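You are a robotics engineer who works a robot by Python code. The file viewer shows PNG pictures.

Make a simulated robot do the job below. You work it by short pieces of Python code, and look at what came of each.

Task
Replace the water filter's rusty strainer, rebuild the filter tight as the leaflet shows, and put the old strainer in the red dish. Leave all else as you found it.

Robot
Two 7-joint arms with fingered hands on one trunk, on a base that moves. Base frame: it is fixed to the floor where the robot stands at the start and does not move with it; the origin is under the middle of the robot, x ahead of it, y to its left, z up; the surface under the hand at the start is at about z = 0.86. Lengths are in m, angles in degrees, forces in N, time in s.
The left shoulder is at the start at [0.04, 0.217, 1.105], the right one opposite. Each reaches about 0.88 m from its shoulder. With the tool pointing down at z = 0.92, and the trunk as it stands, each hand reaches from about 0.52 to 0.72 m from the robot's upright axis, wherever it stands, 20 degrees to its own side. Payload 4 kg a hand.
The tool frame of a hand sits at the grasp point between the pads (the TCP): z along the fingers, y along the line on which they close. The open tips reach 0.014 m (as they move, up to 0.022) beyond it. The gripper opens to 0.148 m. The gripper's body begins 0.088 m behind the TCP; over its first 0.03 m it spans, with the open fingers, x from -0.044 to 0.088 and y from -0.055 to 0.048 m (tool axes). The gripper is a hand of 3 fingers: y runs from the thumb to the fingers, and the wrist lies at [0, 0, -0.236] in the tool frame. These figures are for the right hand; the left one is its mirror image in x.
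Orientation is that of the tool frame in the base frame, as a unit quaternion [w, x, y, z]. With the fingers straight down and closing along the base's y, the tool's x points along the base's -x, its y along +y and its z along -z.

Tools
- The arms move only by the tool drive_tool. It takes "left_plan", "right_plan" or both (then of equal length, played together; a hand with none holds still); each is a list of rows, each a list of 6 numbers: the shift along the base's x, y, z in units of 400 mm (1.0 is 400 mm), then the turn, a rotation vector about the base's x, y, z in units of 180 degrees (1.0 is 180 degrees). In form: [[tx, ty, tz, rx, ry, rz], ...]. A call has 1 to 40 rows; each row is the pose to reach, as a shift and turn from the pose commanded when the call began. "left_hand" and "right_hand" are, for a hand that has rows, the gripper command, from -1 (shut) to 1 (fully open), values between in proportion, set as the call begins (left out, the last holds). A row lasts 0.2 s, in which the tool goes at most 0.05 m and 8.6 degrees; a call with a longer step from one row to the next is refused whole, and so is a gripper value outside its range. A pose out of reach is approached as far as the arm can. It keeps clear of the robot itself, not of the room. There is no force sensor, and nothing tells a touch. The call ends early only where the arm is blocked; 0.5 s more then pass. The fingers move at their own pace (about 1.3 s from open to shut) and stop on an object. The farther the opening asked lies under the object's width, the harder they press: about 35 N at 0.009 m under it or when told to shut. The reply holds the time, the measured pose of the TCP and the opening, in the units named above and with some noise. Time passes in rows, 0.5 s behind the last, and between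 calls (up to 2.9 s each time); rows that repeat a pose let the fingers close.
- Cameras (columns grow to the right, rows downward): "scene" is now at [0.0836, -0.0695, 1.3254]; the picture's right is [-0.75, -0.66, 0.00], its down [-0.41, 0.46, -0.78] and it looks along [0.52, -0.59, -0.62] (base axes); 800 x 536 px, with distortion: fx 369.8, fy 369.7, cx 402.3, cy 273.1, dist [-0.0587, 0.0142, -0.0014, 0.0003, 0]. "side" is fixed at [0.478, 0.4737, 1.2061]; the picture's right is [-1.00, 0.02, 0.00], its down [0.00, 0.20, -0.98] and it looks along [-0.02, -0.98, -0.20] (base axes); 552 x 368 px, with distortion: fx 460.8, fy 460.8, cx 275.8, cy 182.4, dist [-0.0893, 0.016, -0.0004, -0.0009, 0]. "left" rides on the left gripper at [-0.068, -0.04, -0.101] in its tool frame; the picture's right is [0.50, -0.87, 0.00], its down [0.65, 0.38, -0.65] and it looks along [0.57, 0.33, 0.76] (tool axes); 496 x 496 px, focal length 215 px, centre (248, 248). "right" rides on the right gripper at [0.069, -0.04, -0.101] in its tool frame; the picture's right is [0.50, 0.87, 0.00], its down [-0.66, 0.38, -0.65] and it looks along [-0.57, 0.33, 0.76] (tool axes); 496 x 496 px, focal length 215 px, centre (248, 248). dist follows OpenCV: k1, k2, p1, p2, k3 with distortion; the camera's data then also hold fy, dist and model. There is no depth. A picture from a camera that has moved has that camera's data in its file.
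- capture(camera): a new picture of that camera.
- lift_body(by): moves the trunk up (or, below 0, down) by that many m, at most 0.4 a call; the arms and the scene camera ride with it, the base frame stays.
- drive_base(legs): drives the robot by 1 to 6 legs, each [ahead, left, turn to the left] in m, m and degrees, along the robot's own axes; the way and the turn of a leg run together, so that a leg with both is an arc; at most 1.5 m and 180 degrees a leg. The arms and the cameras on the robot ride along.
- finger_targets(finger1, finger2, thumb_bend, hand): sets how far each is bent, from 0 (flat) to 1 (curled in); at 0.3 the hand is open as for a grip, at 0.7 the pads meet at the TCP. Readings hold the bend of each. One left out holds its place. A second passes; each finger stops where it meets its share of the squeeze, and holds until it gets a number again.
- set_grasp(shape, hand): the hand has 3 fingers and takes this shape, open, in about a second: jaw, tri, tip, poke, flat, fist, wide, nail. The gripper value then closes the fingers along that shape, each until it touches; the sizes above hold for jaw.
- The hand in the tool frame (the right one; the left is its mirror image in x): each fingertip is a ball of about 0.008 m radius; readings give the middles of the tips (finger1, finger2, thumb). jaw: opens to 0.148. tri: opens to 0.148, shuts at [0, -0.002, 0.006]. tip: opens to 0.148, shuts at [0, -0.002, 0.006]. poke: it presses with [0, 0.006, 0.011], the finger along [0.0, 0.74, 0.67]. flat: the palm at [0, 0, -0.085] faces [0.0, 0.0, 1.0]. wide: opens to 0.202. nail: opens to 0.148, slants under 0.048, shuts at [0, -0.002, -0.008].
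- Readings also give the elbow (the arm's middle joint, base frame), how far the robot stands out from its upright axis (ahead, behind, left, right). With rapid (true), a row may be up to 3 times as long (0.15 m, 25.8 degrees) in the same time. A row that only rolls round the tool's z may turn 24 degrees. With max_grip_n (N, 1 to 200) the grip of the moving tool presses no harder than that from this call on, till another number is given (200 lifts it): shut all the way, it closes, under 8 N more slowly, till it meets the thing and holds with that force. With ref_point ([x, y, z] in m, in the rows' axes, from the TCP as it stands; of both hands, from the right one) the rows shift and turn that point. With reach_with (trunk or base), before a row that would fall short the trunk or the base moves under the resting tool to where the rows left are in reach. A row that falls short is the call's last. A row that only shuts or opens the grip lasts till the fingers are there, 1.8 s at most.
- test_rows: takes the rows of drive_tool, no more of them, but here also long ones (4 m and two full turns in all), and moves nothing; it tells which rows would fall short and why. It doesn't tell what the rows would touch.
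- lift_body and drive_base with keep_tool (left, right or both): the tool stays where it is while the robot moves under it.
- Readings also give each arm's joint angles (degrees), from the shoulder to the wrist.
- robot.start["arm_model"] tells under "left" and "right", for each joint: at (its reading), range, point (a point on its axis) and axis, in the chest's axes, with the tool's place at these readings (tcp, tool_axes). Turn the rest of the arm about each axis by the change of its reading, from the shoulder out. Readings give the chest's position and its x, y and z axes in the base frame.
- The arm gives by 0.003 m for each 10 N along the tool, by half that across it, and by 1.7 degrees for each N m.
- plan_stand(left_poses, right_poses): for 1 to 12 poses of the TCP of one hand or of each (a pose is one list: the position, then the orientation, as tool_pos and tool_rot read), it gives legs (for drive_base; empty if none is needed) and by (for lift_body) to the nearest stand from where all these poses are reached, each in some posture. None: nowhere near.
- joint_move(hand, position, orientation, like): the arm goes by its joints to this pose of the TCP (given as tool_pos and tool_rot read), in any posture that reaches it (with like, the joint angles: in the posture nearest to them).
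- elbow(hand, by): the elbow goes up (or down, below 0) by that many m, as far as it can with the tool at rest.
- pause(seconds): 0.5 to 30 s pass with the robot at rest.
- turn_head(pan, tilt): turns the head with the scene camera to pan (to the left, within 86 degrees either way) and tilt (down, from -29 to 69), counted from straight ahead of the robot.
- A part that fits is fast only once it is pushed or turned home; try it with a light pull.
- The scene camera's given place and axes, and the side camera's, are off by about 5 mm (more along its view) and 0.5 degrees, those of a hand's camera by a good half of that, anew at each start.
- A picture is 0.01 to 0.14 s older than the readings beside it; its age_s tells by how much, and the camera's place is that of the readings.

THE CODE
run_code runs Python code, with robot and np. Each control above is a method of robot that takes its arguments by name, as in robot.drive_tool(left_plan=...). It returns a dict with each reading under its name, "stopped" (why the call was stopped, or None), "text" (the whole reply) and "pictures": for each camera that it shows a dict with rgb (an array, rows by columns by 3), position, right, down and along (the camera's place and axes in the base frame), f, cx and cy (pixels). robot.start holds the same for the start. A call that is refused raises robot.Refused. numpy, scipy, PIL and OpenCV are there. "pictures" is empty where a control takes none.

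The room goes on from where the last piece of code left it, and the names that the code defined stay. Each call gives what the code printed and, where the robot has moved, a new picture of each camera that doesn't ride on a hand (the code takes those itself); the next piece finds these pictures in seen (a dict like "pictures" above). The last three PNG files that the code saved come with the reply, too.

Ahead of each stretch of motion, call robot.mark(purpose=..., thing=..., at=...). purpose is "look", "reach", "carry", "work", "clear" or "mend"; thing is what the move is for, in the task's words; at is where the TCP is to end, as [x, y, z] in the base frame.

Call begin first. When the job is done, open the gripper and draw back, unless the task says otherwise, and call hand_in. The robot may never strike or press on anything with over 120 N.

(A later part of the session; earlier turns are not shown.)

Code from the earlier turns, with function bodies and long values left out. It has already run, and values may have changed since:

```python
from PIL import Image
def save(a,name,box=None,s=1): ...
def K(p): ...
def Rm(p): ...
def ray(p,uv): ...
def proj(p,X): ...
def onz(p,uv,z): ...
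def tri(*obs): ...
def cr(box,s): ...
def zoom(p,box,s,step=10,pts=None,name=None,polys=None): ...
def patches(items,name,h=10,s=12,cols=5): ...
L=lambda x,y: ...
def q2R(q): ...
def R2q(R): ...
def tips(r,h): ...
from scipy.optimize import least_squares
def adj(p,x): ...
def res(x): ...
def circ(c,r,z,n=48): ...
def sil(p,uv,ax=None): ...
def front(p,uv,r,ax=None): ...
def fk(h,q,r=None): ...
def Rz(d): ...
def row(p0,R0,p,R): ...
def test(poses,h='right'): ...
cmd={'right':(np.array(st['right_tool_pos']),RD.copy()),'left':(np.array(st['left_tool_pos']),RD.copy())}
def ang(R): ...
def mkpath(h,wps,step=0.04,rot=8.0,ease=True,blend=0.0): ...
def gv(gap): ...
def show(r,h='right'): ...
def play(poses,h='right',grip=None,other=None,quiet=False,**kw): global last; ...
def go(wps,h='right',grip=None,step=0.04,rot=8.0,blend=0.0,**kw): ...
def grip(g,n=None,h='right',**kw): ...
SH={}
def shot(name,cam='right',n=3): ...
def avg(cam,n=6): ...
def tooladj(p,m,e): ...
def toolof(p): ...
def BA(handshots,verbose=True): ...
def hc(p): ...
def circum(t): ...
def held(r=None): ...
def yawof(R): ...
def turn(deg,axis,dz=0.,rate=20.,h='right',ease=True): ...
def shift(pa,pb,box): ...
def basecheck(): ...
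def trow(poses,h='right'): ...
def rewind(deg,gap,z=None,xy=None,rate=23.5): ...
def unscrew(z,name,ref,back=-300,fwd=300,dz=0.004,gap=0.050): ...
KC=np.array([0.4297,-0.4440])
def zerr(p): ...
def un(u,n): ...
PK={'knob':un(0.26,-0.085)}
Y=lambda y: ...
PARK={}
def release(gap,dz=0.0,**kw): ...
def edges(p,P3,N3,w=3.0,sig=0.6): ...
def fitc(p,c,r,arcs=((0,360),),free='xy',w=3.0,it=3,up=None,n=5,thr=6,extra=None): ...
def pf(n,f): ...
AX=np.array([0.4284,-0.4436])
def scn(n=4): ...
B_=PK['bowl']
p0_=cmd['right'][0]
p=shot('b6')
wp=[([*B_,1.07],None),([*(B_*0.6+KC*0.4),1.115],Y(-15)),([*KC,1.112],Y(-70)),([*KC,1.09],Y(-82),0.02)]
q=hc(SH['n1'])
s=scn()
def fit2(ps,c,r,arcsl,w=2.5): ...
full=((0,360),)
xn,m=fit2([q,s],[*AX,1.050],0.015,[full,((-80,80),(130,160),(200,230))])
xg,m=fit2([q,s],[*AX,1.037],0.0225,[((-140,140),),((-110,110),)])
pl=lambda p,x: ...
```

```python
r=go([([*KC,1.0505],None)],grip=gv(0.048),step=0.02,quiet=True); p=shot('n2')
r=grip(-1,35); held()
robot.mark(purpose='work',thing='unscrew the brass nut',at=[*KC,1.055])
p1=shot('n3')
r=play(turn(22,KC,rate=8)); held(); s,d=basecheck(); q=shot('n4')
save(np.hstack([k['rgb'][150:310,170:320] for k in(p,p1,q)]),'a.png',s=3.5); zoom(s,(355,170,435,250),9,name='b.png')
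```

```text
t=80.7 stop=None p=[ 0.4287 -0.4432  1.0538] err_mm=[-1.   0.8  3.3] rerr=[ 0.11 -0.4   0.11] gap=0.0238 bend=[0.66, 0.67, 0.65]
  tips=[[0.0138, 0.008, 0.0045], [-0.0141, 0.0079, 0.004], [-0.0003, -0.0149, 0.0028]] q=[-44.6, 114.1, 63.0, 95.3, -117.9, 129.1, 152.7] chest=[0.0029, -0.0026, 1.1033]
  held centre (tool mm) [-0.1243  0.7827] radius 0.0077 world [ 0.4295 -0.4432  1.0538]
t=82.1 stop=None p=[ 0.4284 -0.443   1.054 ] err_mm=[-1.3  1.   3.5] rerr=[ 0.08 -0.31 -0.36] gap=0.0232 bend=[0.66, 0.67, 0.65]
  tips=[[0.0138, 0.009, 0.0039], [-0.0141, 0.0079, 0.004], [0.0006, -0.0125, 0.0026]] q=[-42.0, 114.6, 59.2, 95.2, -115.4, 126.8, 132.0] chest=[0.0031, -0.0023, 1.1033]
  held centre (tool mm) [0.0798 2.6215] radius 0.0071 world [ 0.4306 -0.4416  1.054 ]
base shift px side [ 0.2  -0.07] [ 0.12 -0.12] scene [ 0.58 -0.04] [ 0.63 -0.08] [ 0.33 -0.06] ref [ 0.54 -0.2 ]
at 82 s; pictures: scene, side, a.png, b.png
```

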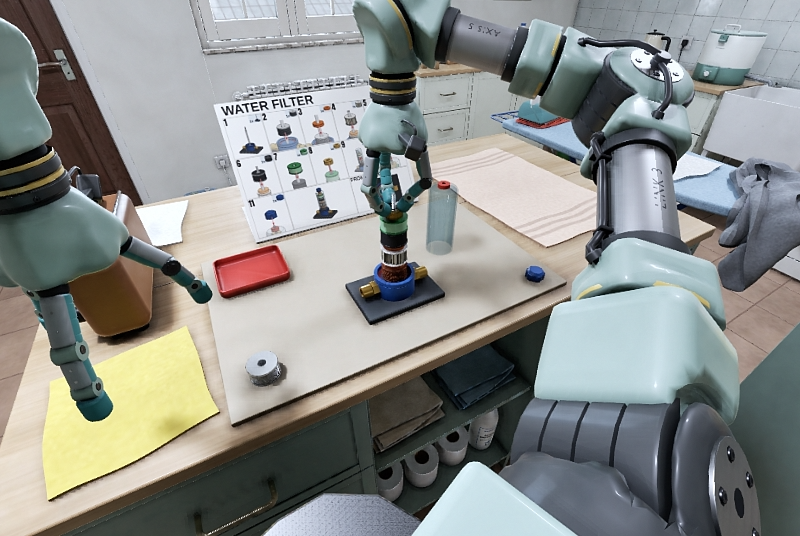

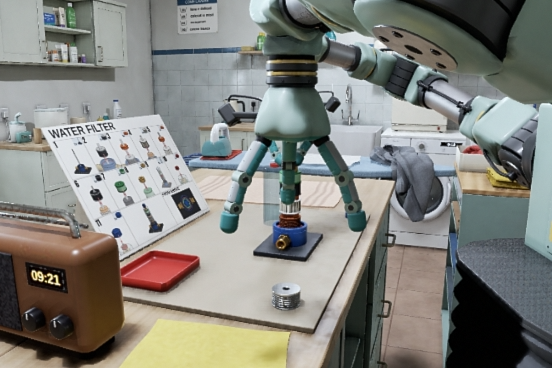

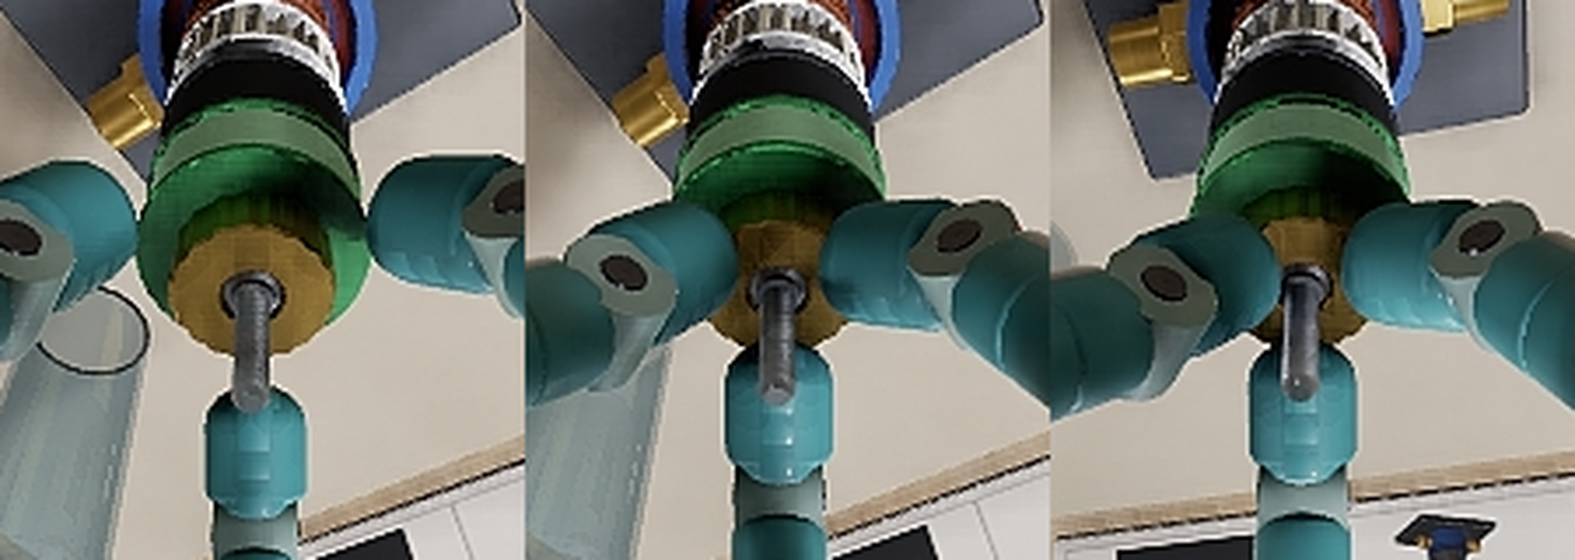

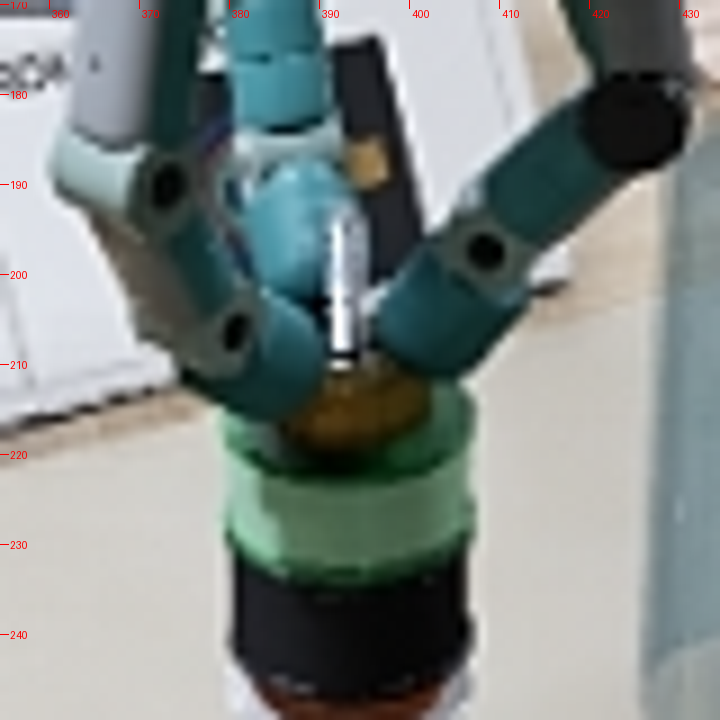

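```python
robot.mark(purpose='mend',thing='brass nut, grip lower',at=[*KC,1.0465])
p0_,R0_=cmd['right']
play([(p0_+[0,0,0.002],R0_),(p0_+[0,0,0.002],R0_),(p0_+[0,0,0.001],Y(-68)),(np.r_[KC,1.049],Y(-76)),(np.r_[KC,1.047],Y(-84)),(np.r_[KC,1.0462],Y(-88))],grip=gv(0.050)); p=shot('n5'); print(zerr(p))
r=grip(-1,25); held(); q=shot('n6'); print(zerr(q)); s=scn()
save(np.hstack([k['rgb'][150:310,170:320] for k in(p,q)]),'a.png',s=4.5); zoom(s,(355,170,435,250),11,name='b.png')
```

```text
t=83.9 stop=None p=[ 0.4296 -0.4444  1.0463] err_mm=[-0.1 -0.4  0.1] rerr=[0.16 0.16 0.11] gap=0.0514 bend=[0.56, 0.56, 0.56]
  tips=[[0.0296, 0.0172, 0.0065], [-0.0292, 0.0166, 0.0066], [0.0005, -0.0339, 0.0058]] q=[-45.3, 113.8, 62.9, 95.8, -117.8, 128.5, 159.4] chest=[0.0034, -0.0029, 1.1027]
0.5397192565015363
t=85.8 stop=None p=[ 0.4291 -0.4439  1.0467] err_mm=[-0.6  0.1  0.5] rerr=[0.16 0.16 0.11] gap=0.0224 bend=[0.66, 0.65, 0.65]
  tips=[[0.0154, 0.0077, 0.0048], [-0.0152, 0.0081, 0.0041], [-0.0005, -0.0159, 0.0055]] q=[-45.3, 113.8, 62.9, 95.8, -117.7, 128.5, 159.4] chest=[0.0031, -0.0029, 1.1027]
  held centre (tool mm) [0.0087 0.9134] radius 0.0088 world [ 0.43   -0.4439  1.0467]
0.5034313448160077
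at 86 s; pictures: scene, side, a.png, b.png
```

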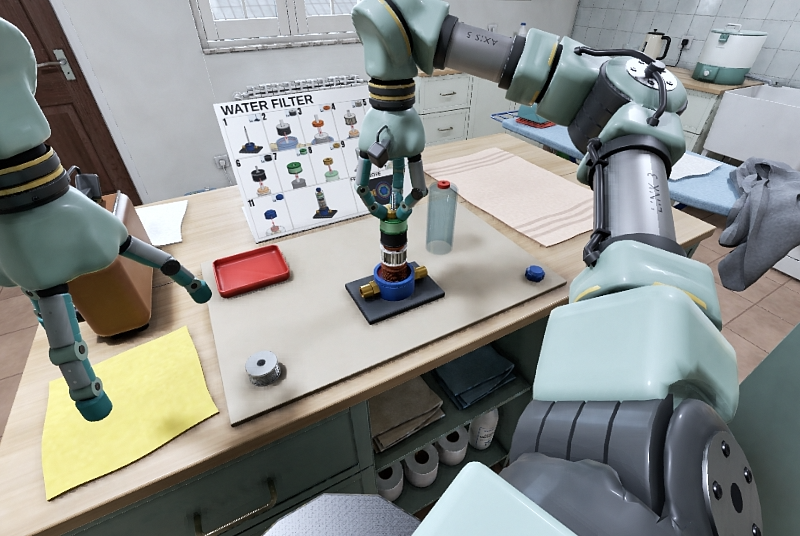

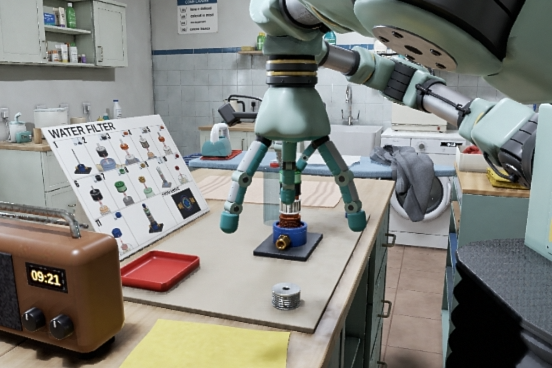

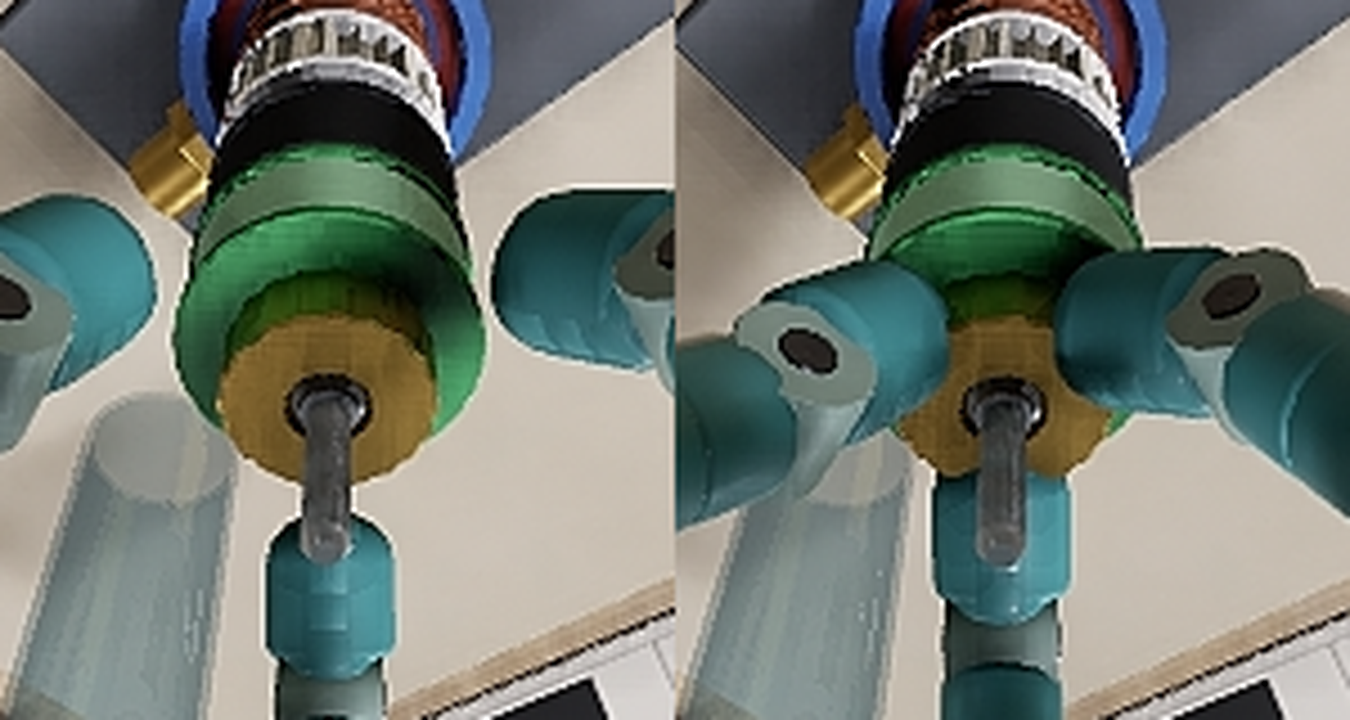

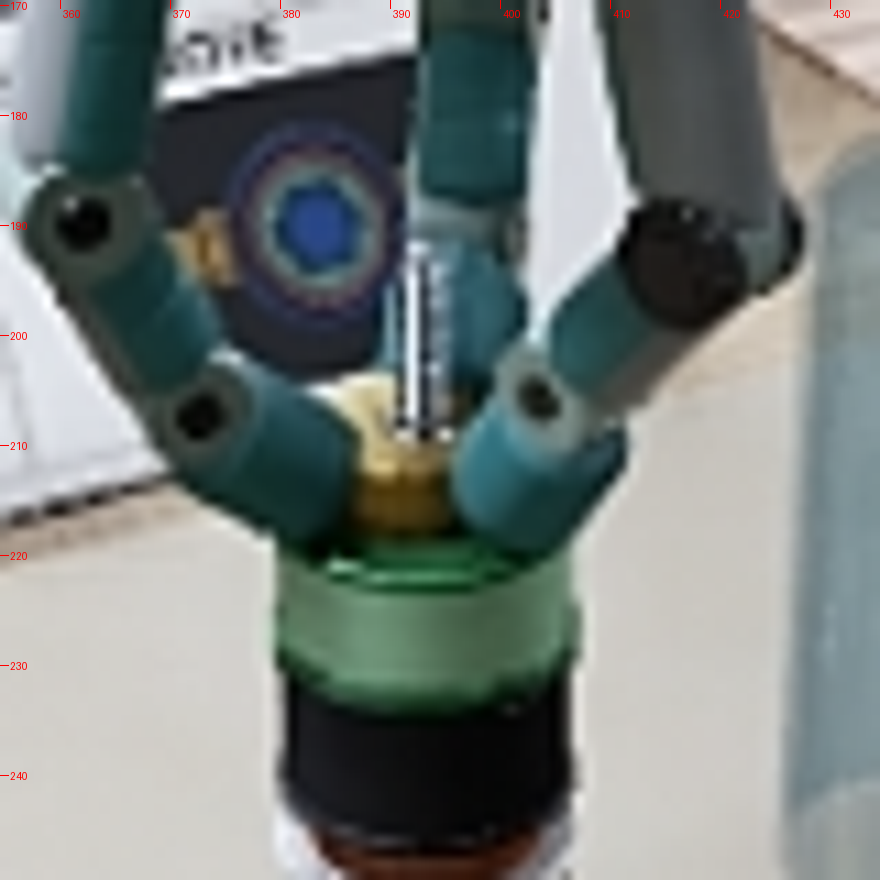

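```python
def stroke(fwd,dz,a0=0.45,rate=23):
    ps=turn(fwd,KC,dz=0,rate=rate); n=len(ps)
    return [(p+[0,0,dz*(a0*(i+1)/n+(1-a0)*max(0,(i+1)/n-0.5)*2)],R) for i,(p,R) in enumerate(ps)]
robot.mark(purpose='work',thing='unscrew the brass nut',at=[*KC,1.055])
ps=stroke(323,0.0035); print(trow(ps))
r=play(ps); held(); q=shot('n7'); print(zerr(q)); s,d=basecheck()
save(np.hstack([SH[k]['rgb'][170:310,190:300] for k in('n6','n7')]),'a.png',s=6); zoom(s,(355,170,435,250),11,name='b.png')
```

```text
right hand would fall short: row 9, 10, 11, 12, 13, 14, 15, 16 (row 9: joint 1, 7 at its end (1 is at the shoulder); short by 0.001 m and 152.0 degrees; another posture of the arm reaches the last pose; with reach_with the robot looks for a place from which the rows are in reach)
right fingertips at the last pose, as now bent (base frame): [[0.443, -0.436, 1.045], [0.426, -0.461, 1.046], [0.415, -0.435, 1.045]]
t=89.6 stop=None p=[ 0.4284 -0.4425  1.0488] err_mm=[-1.3  1.5 -0.9] rerr=[ 0.06 -0.36  0.03] gap=0.0216 bend=[0.66, 0.66, 0.65]
  tips=[[0.0154, 0.0077, 0.0048], [-0.0145, 0.0087, 0.0047], [-0.0003, -0.0148, 0.0051]] q=[-28.7, 119.6, 37.2, 96.2, -100.3, 111.3, -158.2] chest=[0.0038, -0.0027, 1.1032]
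  held centre (tool mm) [0.2279 1.5592] radius 0.0084 world [ 0.4298 -0.4432  1.0488]
-0.5754878176469358
base shift px side [ 0.21 -0.04] [ 0.14 -0.13] scene [ 0.54 -0.05] [ 0.77 -0.04] [0.67 0.12] ref [0.42 0.06]
at 90 s; pictures: scene, side, a.png, b.png
```

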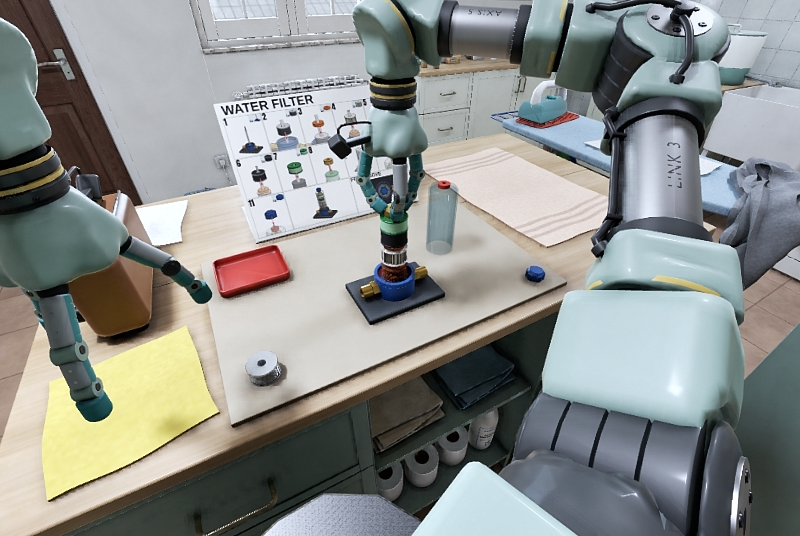

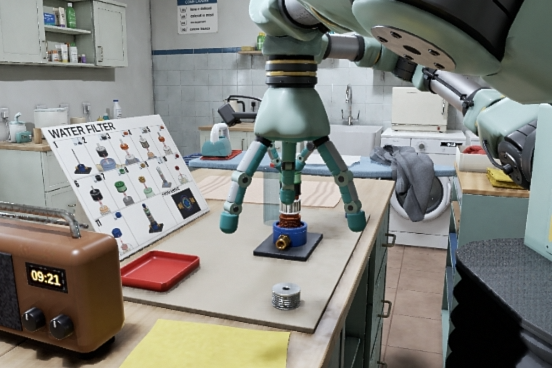

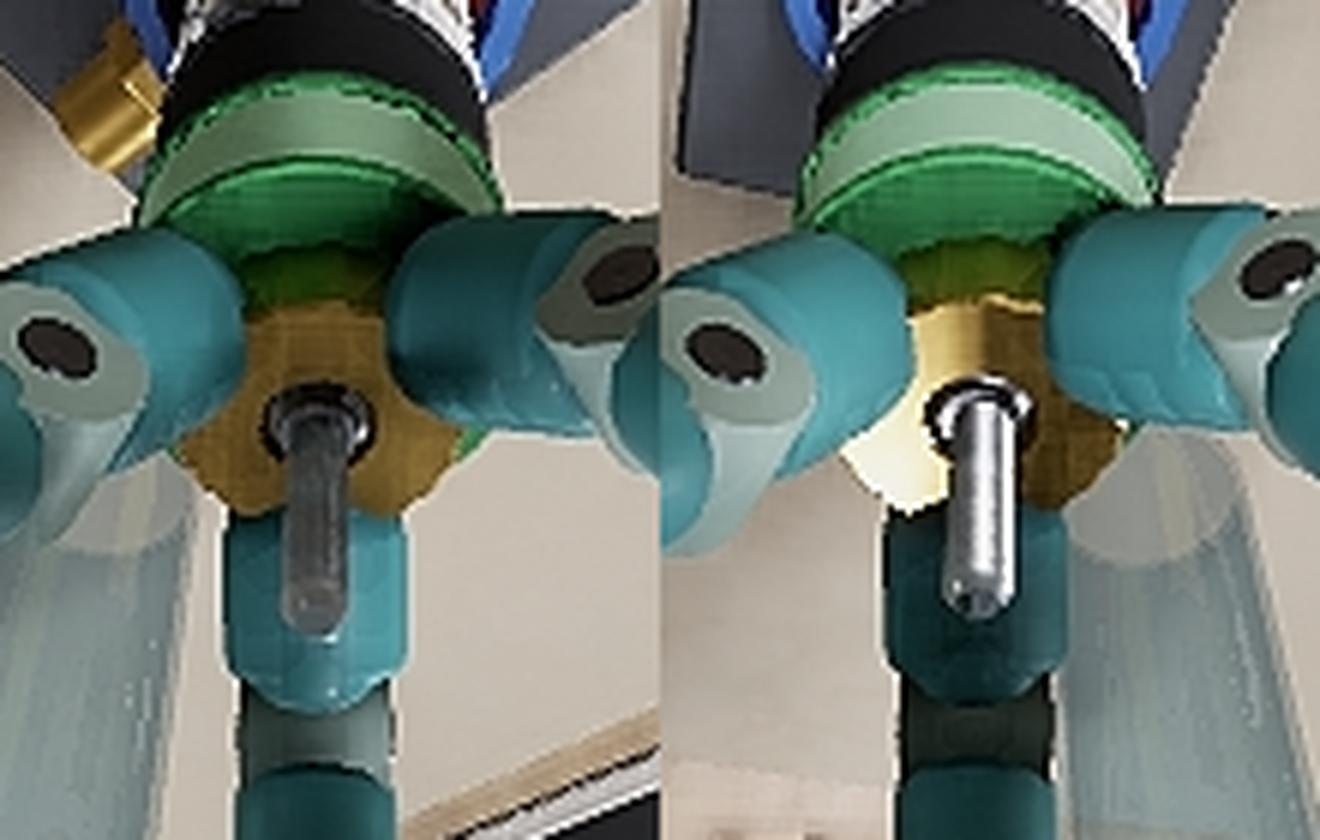

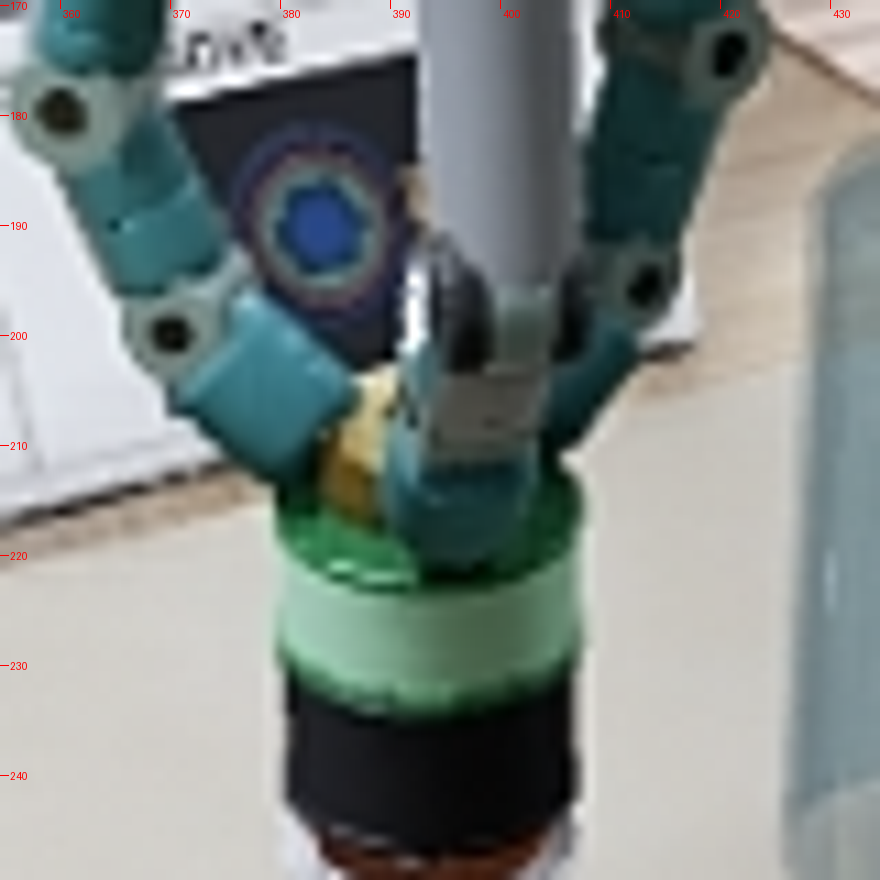

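```python
def nutstroke(z,name,dz=0.004):
    rewind(-323,0.044,z=z,xy=KC); a_=shot(name+'o')
    grip(-1,quiet=True); held()
    play(stroke(323,dz)); q=shot(name); print('zerr',zerr(q)); return basecheck()
s,d=nutstroke(1.0460,'n8')
print([shift(SH['n7'],SH['n8'],b_) for b_ in[(232,188,254,204),(234,228,254,245),(235,262,253,278)]])
s,d=nutstroke(1.0468,'n9')
save(np.hstack([SH[k]['rgb'][170:310,200:290] for k in('n5','n8o','n9o')]),'a.png',s=5)
save(np.hstack([SH[k]['rgb'][170:310,200:290] for k in('n7','n8','n9')]),'c.png',s=5); zoom(s,(355,170,435,250),9,name='b.png')
```

```text
held centre (tool mm) [0.2577 1.8433] radius 0.0114 world [ 0.4297 -0.4436  1.0467]
t=99.2 stop=None p=[ 0.4281 -0.4418  1.0471] err_mm=[-1.6  2.2 -2.9] rerr=[ 0.05  0.15 -0.13] gap=0.0259 bend=[0.64, 0.64, 0.64]
  tips=[[0.0172, 0.0092, 0.005], [-0.0163, 0.0089, 0.0046], [-0.0002, -0.0169, 0.0047]] q=[-29.2, 119.8, 37.3, 96.0, -100.3, 111.4, -158.2] chest=[0.0046, -0.0018, 1.1049]
zerr -2.6985960573562284
base shift px side [ 0.19 -0.06] [ 0.14 -0.15] scene [0.42 0.57] [0.67 0.6 ] [0.19 0.66] ref [0.32 0.65]
[array([-0.35, -0.87], dtype=float32), array([0.08, 0.85], dtype=float32), array([-0.08,  0.51], dtype=float32)]
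  held centre (tool mm) [1.0326 0.9102] radius 0.0113 world [ 0.4291 -0.4436  1.0469]
t=108.3 stop=None p=[ 0.4282 -0.4439  1.049 ] err_mm=[-1.5  0.1 -1.8] rerr=[-0.05  0.1  -0.08] gap=0.0241 bend=[0.65, 0.66, 0.64]
  tips=[[0.0178, 0.0078, 0.0052], [-0.015, 0.0081, 0.0052], [-0.0007, -0.0159, 0.0041]] q=[-28.7, 120.1, 36.7, 96.0, -99.9, 111.2, -158.1] chest=[0.0041, -0.0026, 1.1057]
zerr -2.0661552811900297
base shift px side [ 0.2  -0.04] [ 0.14 -0.13] scene [0.29 0.21] [0.49 0.19] [0.15 0.3 ] ref [0.3  0.36]
at 108 s; pictures: scene, side, a.png, c.png, b.png
```

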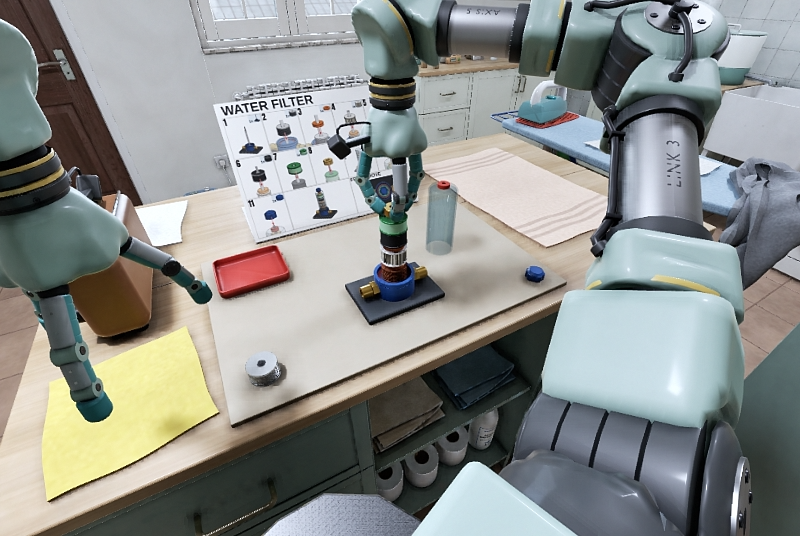

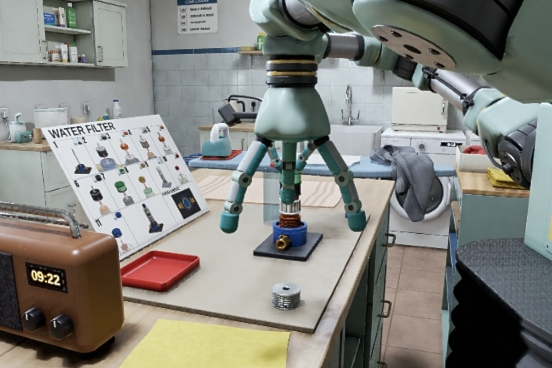

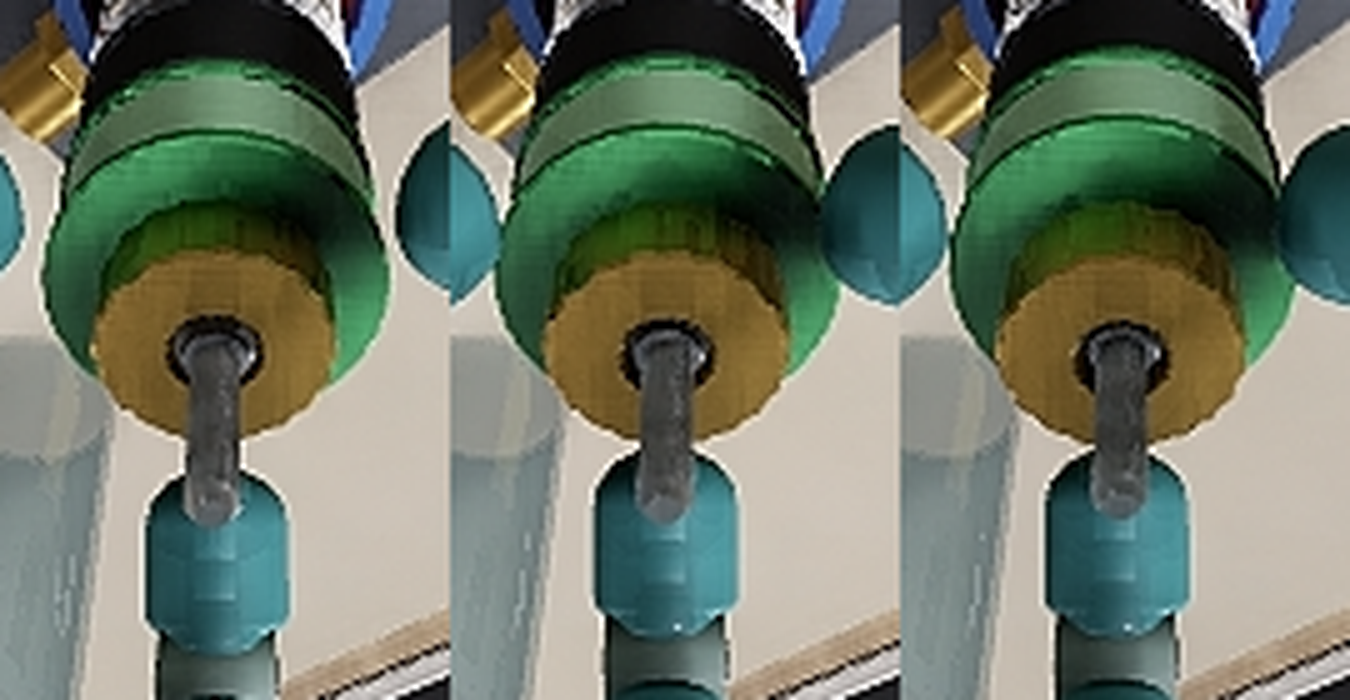

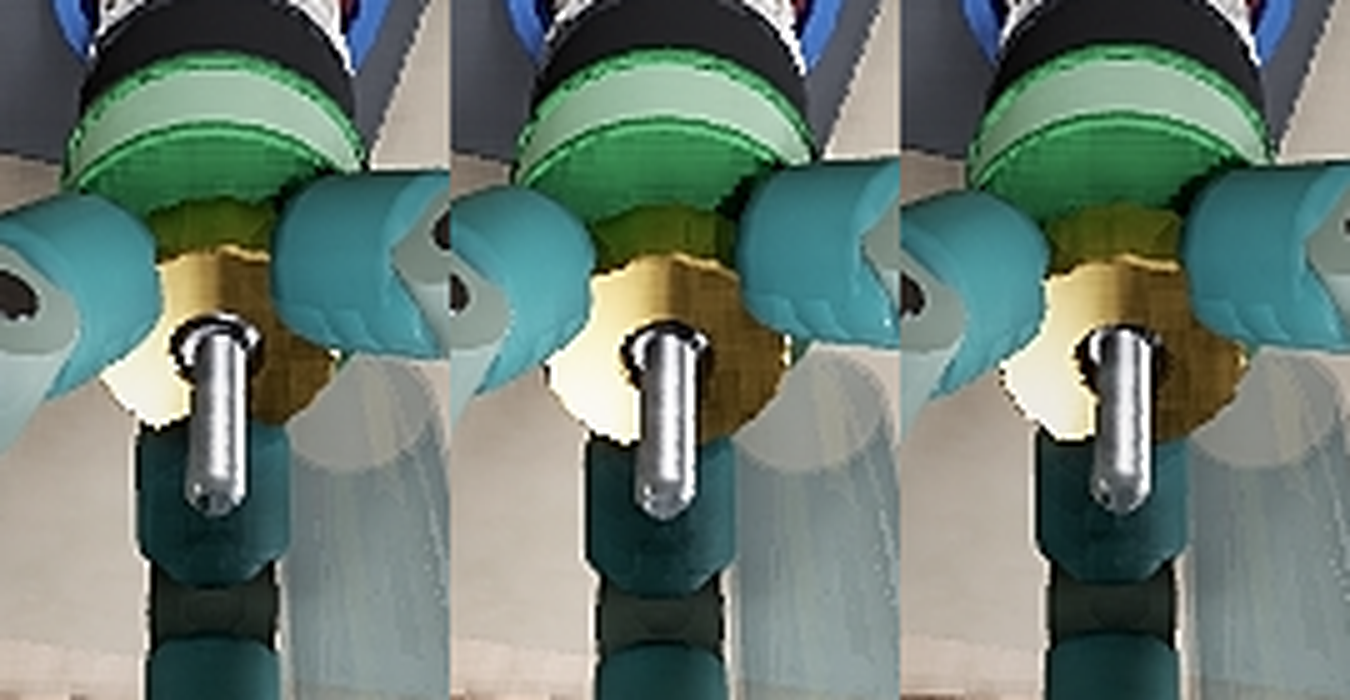

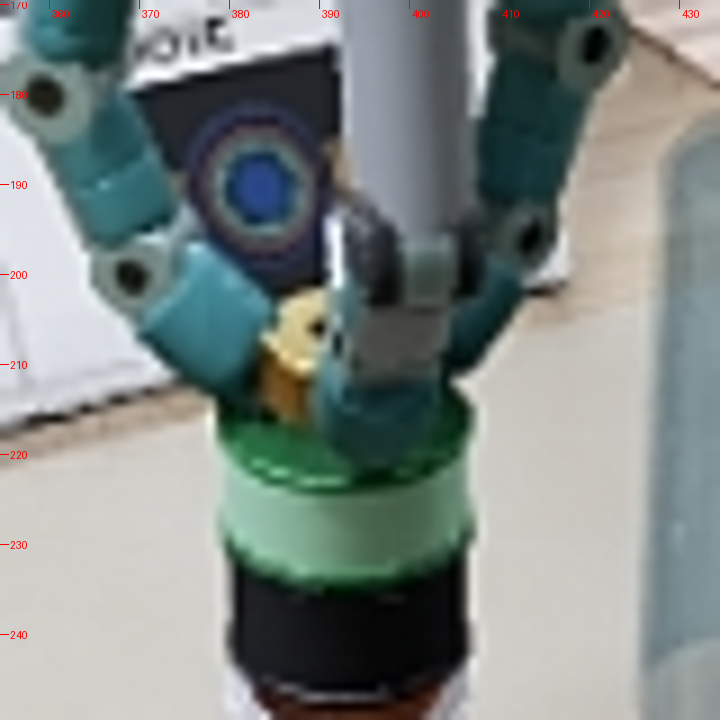

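```python
z=1.0475; nm=[]
for i in range(3):
    k='n%d'%(10+i); s,d=nutstroke(z,k); nm.append(k); z+=0.0011
    if zerr(SH[k])>-1.0: break
save(np.hstack([SH[k]['rgb'][170:310,200:290] for k in['n9']+nm]),'c.png',s=4); zoom(s,(355,170,435,250),9,name='b.png')
```

```text
held centre (tool mm) [ 0.0298 -0.1154] radius 0.0111 world [ 0.4282 -0.4441  1.0474]
t=117.8 stop=None p=[ 0.4267 -0.4434  1.0499] err_mm=[-3.   0.6 -1.6] rerr=[ 0.05  0.15 -0.08] gap=0.0251 bend=[0.64, 0.64, 0.63]
  tips=[[0.0176, 0.0103, 0.0058], [-0.0179, 0.0099, 0.0062], [0.0005, -0.018, 0.0044]] q=[-28.3, 120.1, 36.5, 96.3, -99.9, 111.2, -158.2] chest=[0.005, -0.0026, 1.1037]
zerr -2.1215793133209093
base shift px side [ 0.24 -0.07] [ 0.18 -0.16] scene [0.67 0.55] [1.05 0.62] [0.71 0.58] ref [0.61 0.84]
  held centre (tool mm) [0.0219 1.18  ] radius 0.0109 world [ 0.4289 -0.4439  1.0489]
t=127.4 stop=None p=[ 0.4287 -0.4438  1.053 ] err_mm=[-1.   0.2  0.4] rerr=[ 0.05  0.15 -0.08] gap=0.0273 bend=[0.64, 0.64, 0.63]
  tips=[[0.0166, 0.0103, 0.0049], [-0.0176, 0.0104, 0.0059], [0.0001, -0.0182, 0.0044]] q=[-28.3, 120.9, 36.3, 94.9, -99.4, 111.8, -159.2] chest=[0.0051, -0.0006, 1.1055]
zerr 1.2146451501082733
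base shift px side [ 0.22 -0.06] [ 0.17 -0.17] scene [0.52 0.23] [0.64 0.12] [0.24 0.29] ref [0.23 0.34]
at 127 s; pictures: scene, side, c.png, b.png
```

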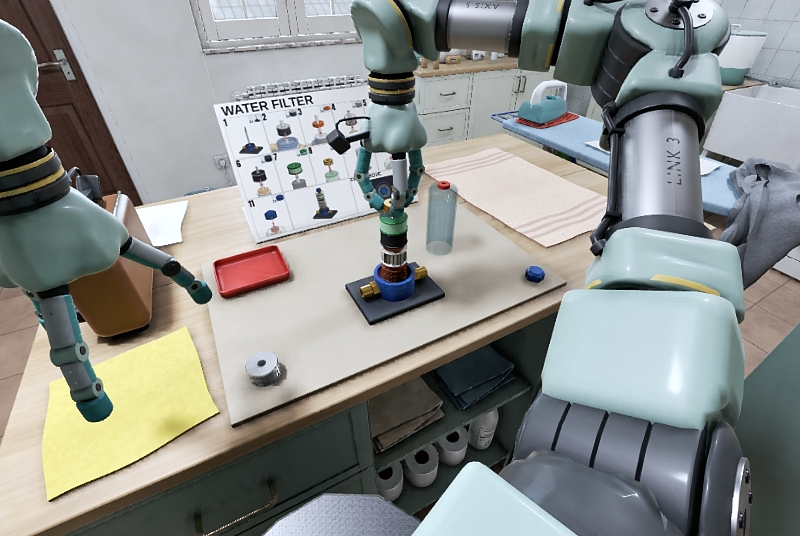

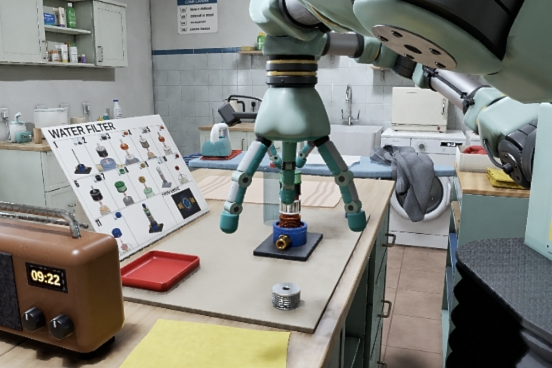

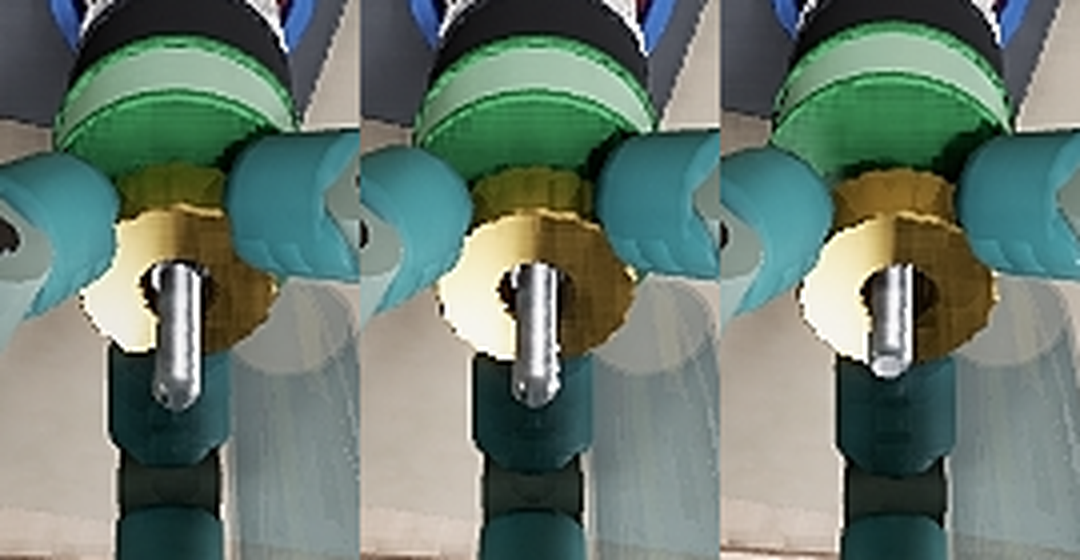

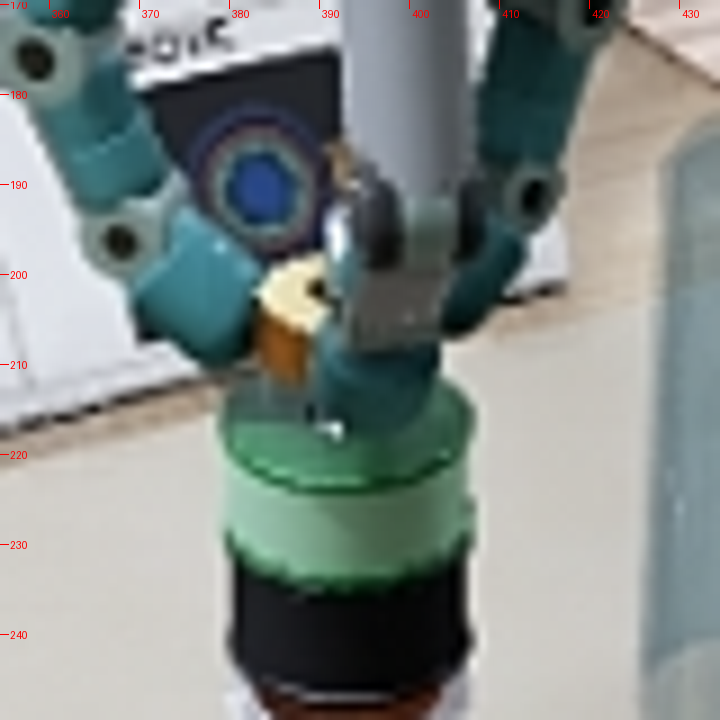

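```python
def intool(p,X):
    t,R=toolof(p); return R.T@(np.array(X)-t)
def fromtool(p,x):
    t,R=toolof(p); return t+R@np.array(x)
k=SH['kp2']; q=hc(k); f=fitc(q,fromtool(k,[0,0.001,-0.003]),0.0112,free='xyz',w=2.5,thr=3); pf('knob top',f); kt=intool(k,f['c']); print(kt)
k1_=SH['k2']; f1=fitc(hc(k1_),[*AX,1.0828],0.0112,free='xyr',w=2.5,thr=3); pf('knob top ref',f1)
n=SH['n11']; qn=hc(n); g=fitc(qn,fromtool(n,[0,0.001,-0.005]),0.0146,arcs=((-25,25),(85,275)),free='xyz'); pf('nut',g); nt=intool(n,g['c']); print(nt)
im1=zoom(q,(205,195,285,275),8,polys=[(f['poly'],(255,255,0))]); im2=zoom(qn,(205,195,285,275),8,polys=[(g['poly'],(255,255,0))])
Image.fromarray(np.hstack([im1,im2])).save('a.png')
```

```text
knob top [ 0.2596 -0.6636  0.9005] 0.0112 med 0.25 72
[ 0.0062 -0.0012 -0.0125]
knob top ref [ 0.429  -0.4435  1.0828] 0.0122 med 0.22 72
nut [ 0.4284 -0.4451  1.0571] 0.0146 med 0.24 48
[-0.0005  0.0019 -0.0025]
at 127 s; pictures: a.png
```

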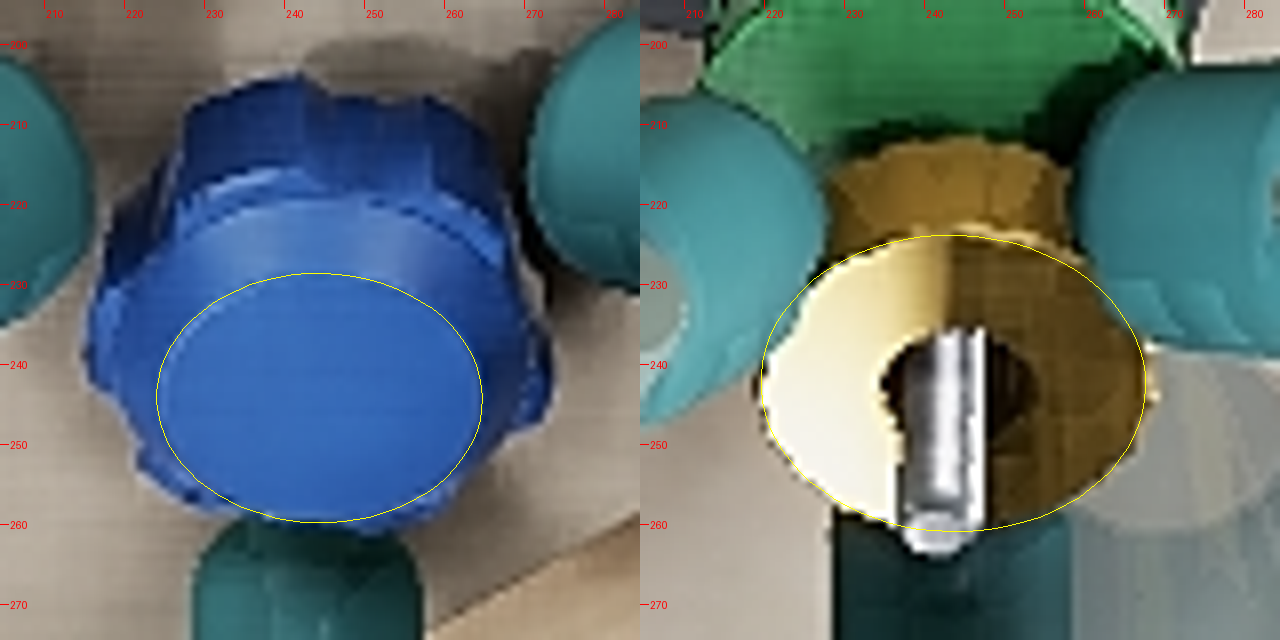

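```python
f=fitc(q,fromtool(k,[0,0.001,-0.003]),0.0122,free='xyz',w=2.5,thr=3); pf('knob top',f); kt=intool(k,f['c']); print(kt)
g=fitc(qn,fromtool(n,[0,0.001,-0.004]),0.0146,arcs=((-25,25),(85,275)),free='xyr'); pf('nut',g); nt=intool(n,g['c']); print(nt)
kc=k['cmd'][0]+k['cmd'][1]@kt; print('knob top, in commanded terms',kc); PARK['knob']['top']=kc
tgt=kc-Y(90)@np.array([nt[0],nt[1],0])+[0,0,0.0074]; print(tgt)
p0_=cmd['right'][0]
wp=[(p0_+[0,0,0.045],None,0.018),([*(p0_[:2]*0.6+tgt[:2]*0.4),1.095],Y(188)),([*tgt[:2],0.98],Y(125)),([*tgt[:2],0.915],Y(90)),(tgt,Y(90),0.007)]
robot.mark(purpose='carry',thing='brass nut, to rest on the parked knob',at=list(tgt))
r=go(wp,step=0.04,rot=8.3,blend=0.8); held(); p=shot('np'); print(zerr(p))
s=scn(); zoom(s,(500,235,570,300),10,name='b.png'); save(p['rgb'][170:320,170:320],'a.png',s=5); zoom(s,(365,185,425,300),8,name='c.png')
```

```text
knob top [ 0.2564 -0.6577  0.8925] 0.0122 med 0.26 72
[ 0.0002  0.0021 -0.0045]
nut [ 0.4286 -0.4438  1.0586] 0.0144 med 0.24 48
[ 0.0006  0.0013 -0.004 ]
knob top, in commanded terms [ 0.2584 -0.6596  0.891 ]
[ 0.2597 -0.659   0.8984]
t=132.7 stop=None p=[ 0.2581 -0.6606  0.8993] err_mm=[-1.5604 -1.585   0.9157] rerr=[0.24 0.24 0.  ] gap=0.0272 bend=[0.64, 0.64, 0.63]
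  tips=[[0.0166, 0.0103, 0.0049], [-0.0176, 0.0104, 0.0059], [0.0001, -0.0182, 0.0044]] q=[65.1, 104.2, -66.6, 92.7, -118.7, 108.0, -44.9] chest=[0.0036, -0.0028, 1.1023]
  held centre (tool mm) [-0.5268  1.1892] radius 0.0114 world [ 0.2569 -0.6601  0.8993]
1.9153776630361774
at 133 s; pictures: scene, side, b.png, a.png, c.png
```

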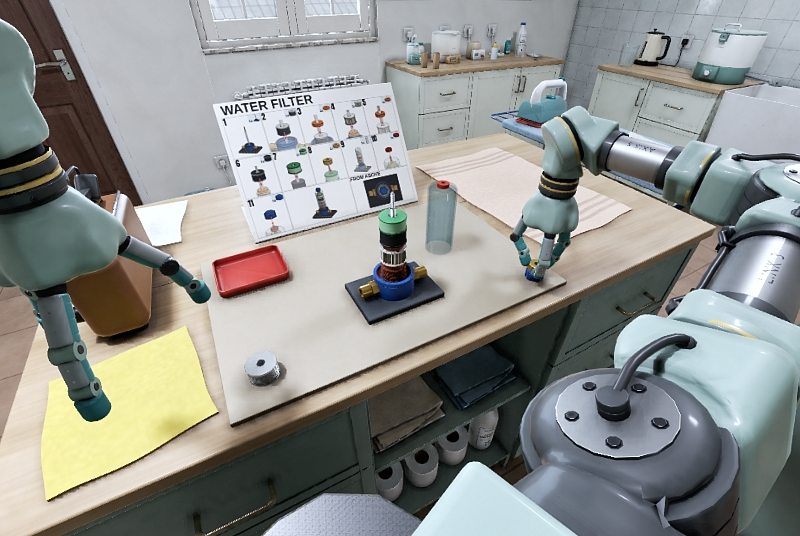

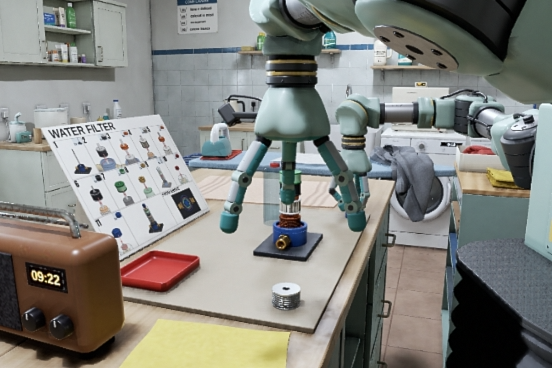

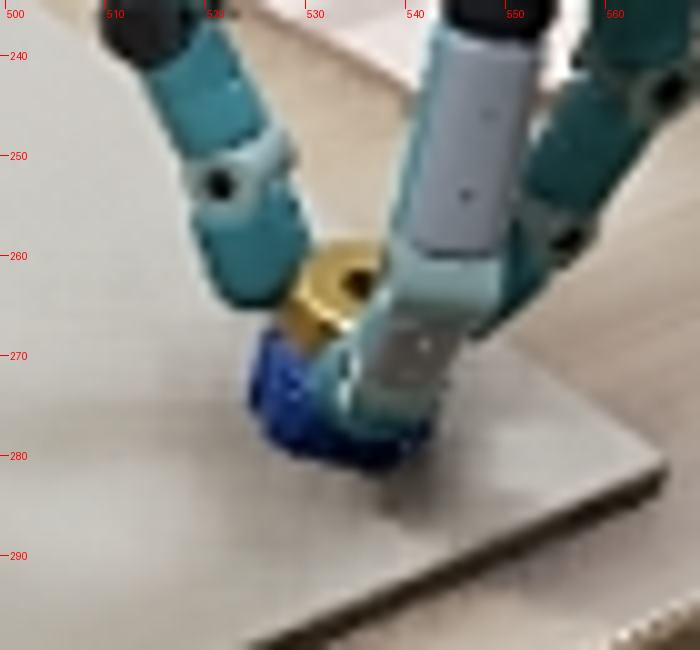

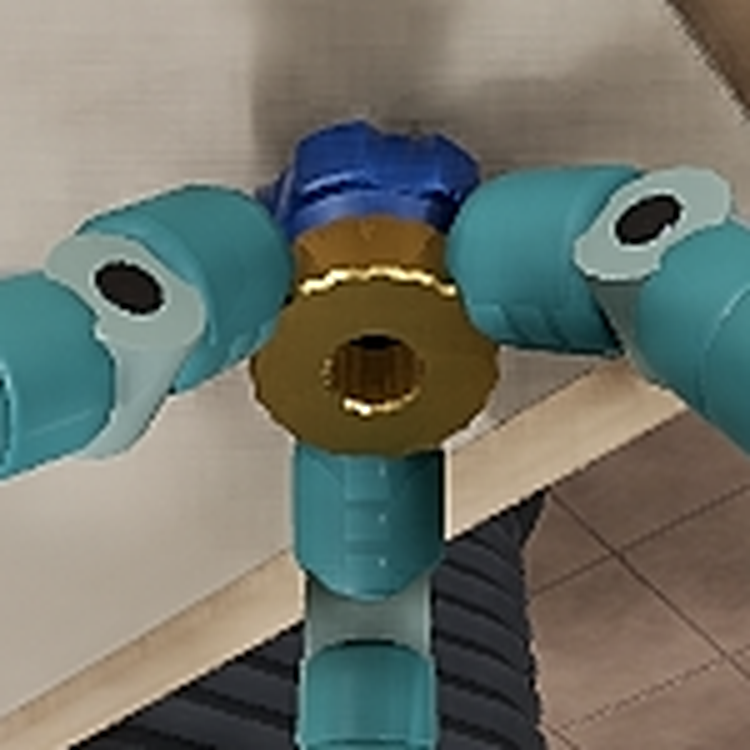

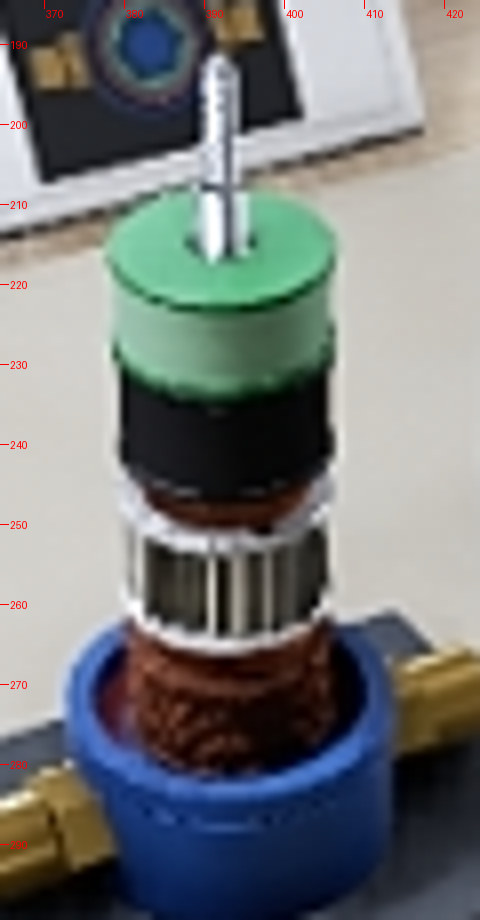

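```python
PARK['nut']=dict(cmd=cmd['right'])
robot.mark(purpose='clear',thing='brass nut',at=[*cmd['right'][0][:2],0.94])
release(0.056,0.001); p=shot('np2')
robot.mark(purpose='reach',thing='green cap',at=[*KC,1.028])
p0_=cmd['right'][0]
wp=[(p0_+[0,0,0.04],None),([*(p0_[:2]*0.7+KC*0.3),1.09],Y(60)),([*(p0_[:2]*0.4+KC*0.6),1.11],Y(40)),([*KC,1.10],Y(30)),([*KC,1.028],Y(30),0.03)]
r=go(wp,grip=gv(0.066),step=0.045,blend=0.8)
q=shot('g1'); print(toolof(q)[0])
r=grip(-1,12); held(); q2=shot('g2')
save(np.hstack([k['rgb'][130:330,160:330] for k in(p,q,q2)]),'a.png',s=3)
```

```text
t=138.0 stop=None p=[ 0.4286 -0.4438  1.0291] err_mm=[-1.1  0.2  1.1] rerr=[0.22 0.06 0.02] gap=0.0659 bend=[0.52, 0.52, 0.52]
  tips=[[0.0352, 0.0196, 0.0056], [-0.0345, 0.0205, 0.007], [0.0, -0.0412, 0.0057]] q=[-44.8, 113.2, 59.7, 97.4, -115.1, 123.7, 44.4] chest=[0.004, -0.0021, 1.1033]
[ 0.4292 -0.4418  1.03  ]
t=139.9 stop=None p=[ 0.4286 -0.4441  1.0289] err_mm=[-1.1 -0.1  0.9] rerr=[0.22 0.06 0.02] gap=0.0388 bend=[0.6, 0.6, 0.6]
  tips=[[0.0239, 0.0141, 0.0055], [-0.0248, 0.0144, 0.0047], [-0.0002, -0.0267, 0.0056]] q=[-44.8, 113.2, 59.7, 97.4, -115.1, 123.7, 44.4] chest=[0.0041, -0.0025, 1.1033]
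  held centre (tool mm) [-0.5315  1.0136] radius 0.0197 world [ 0.4286 -0.443   1.0289]
at 140 s; pictures: scene, side, a.png
```

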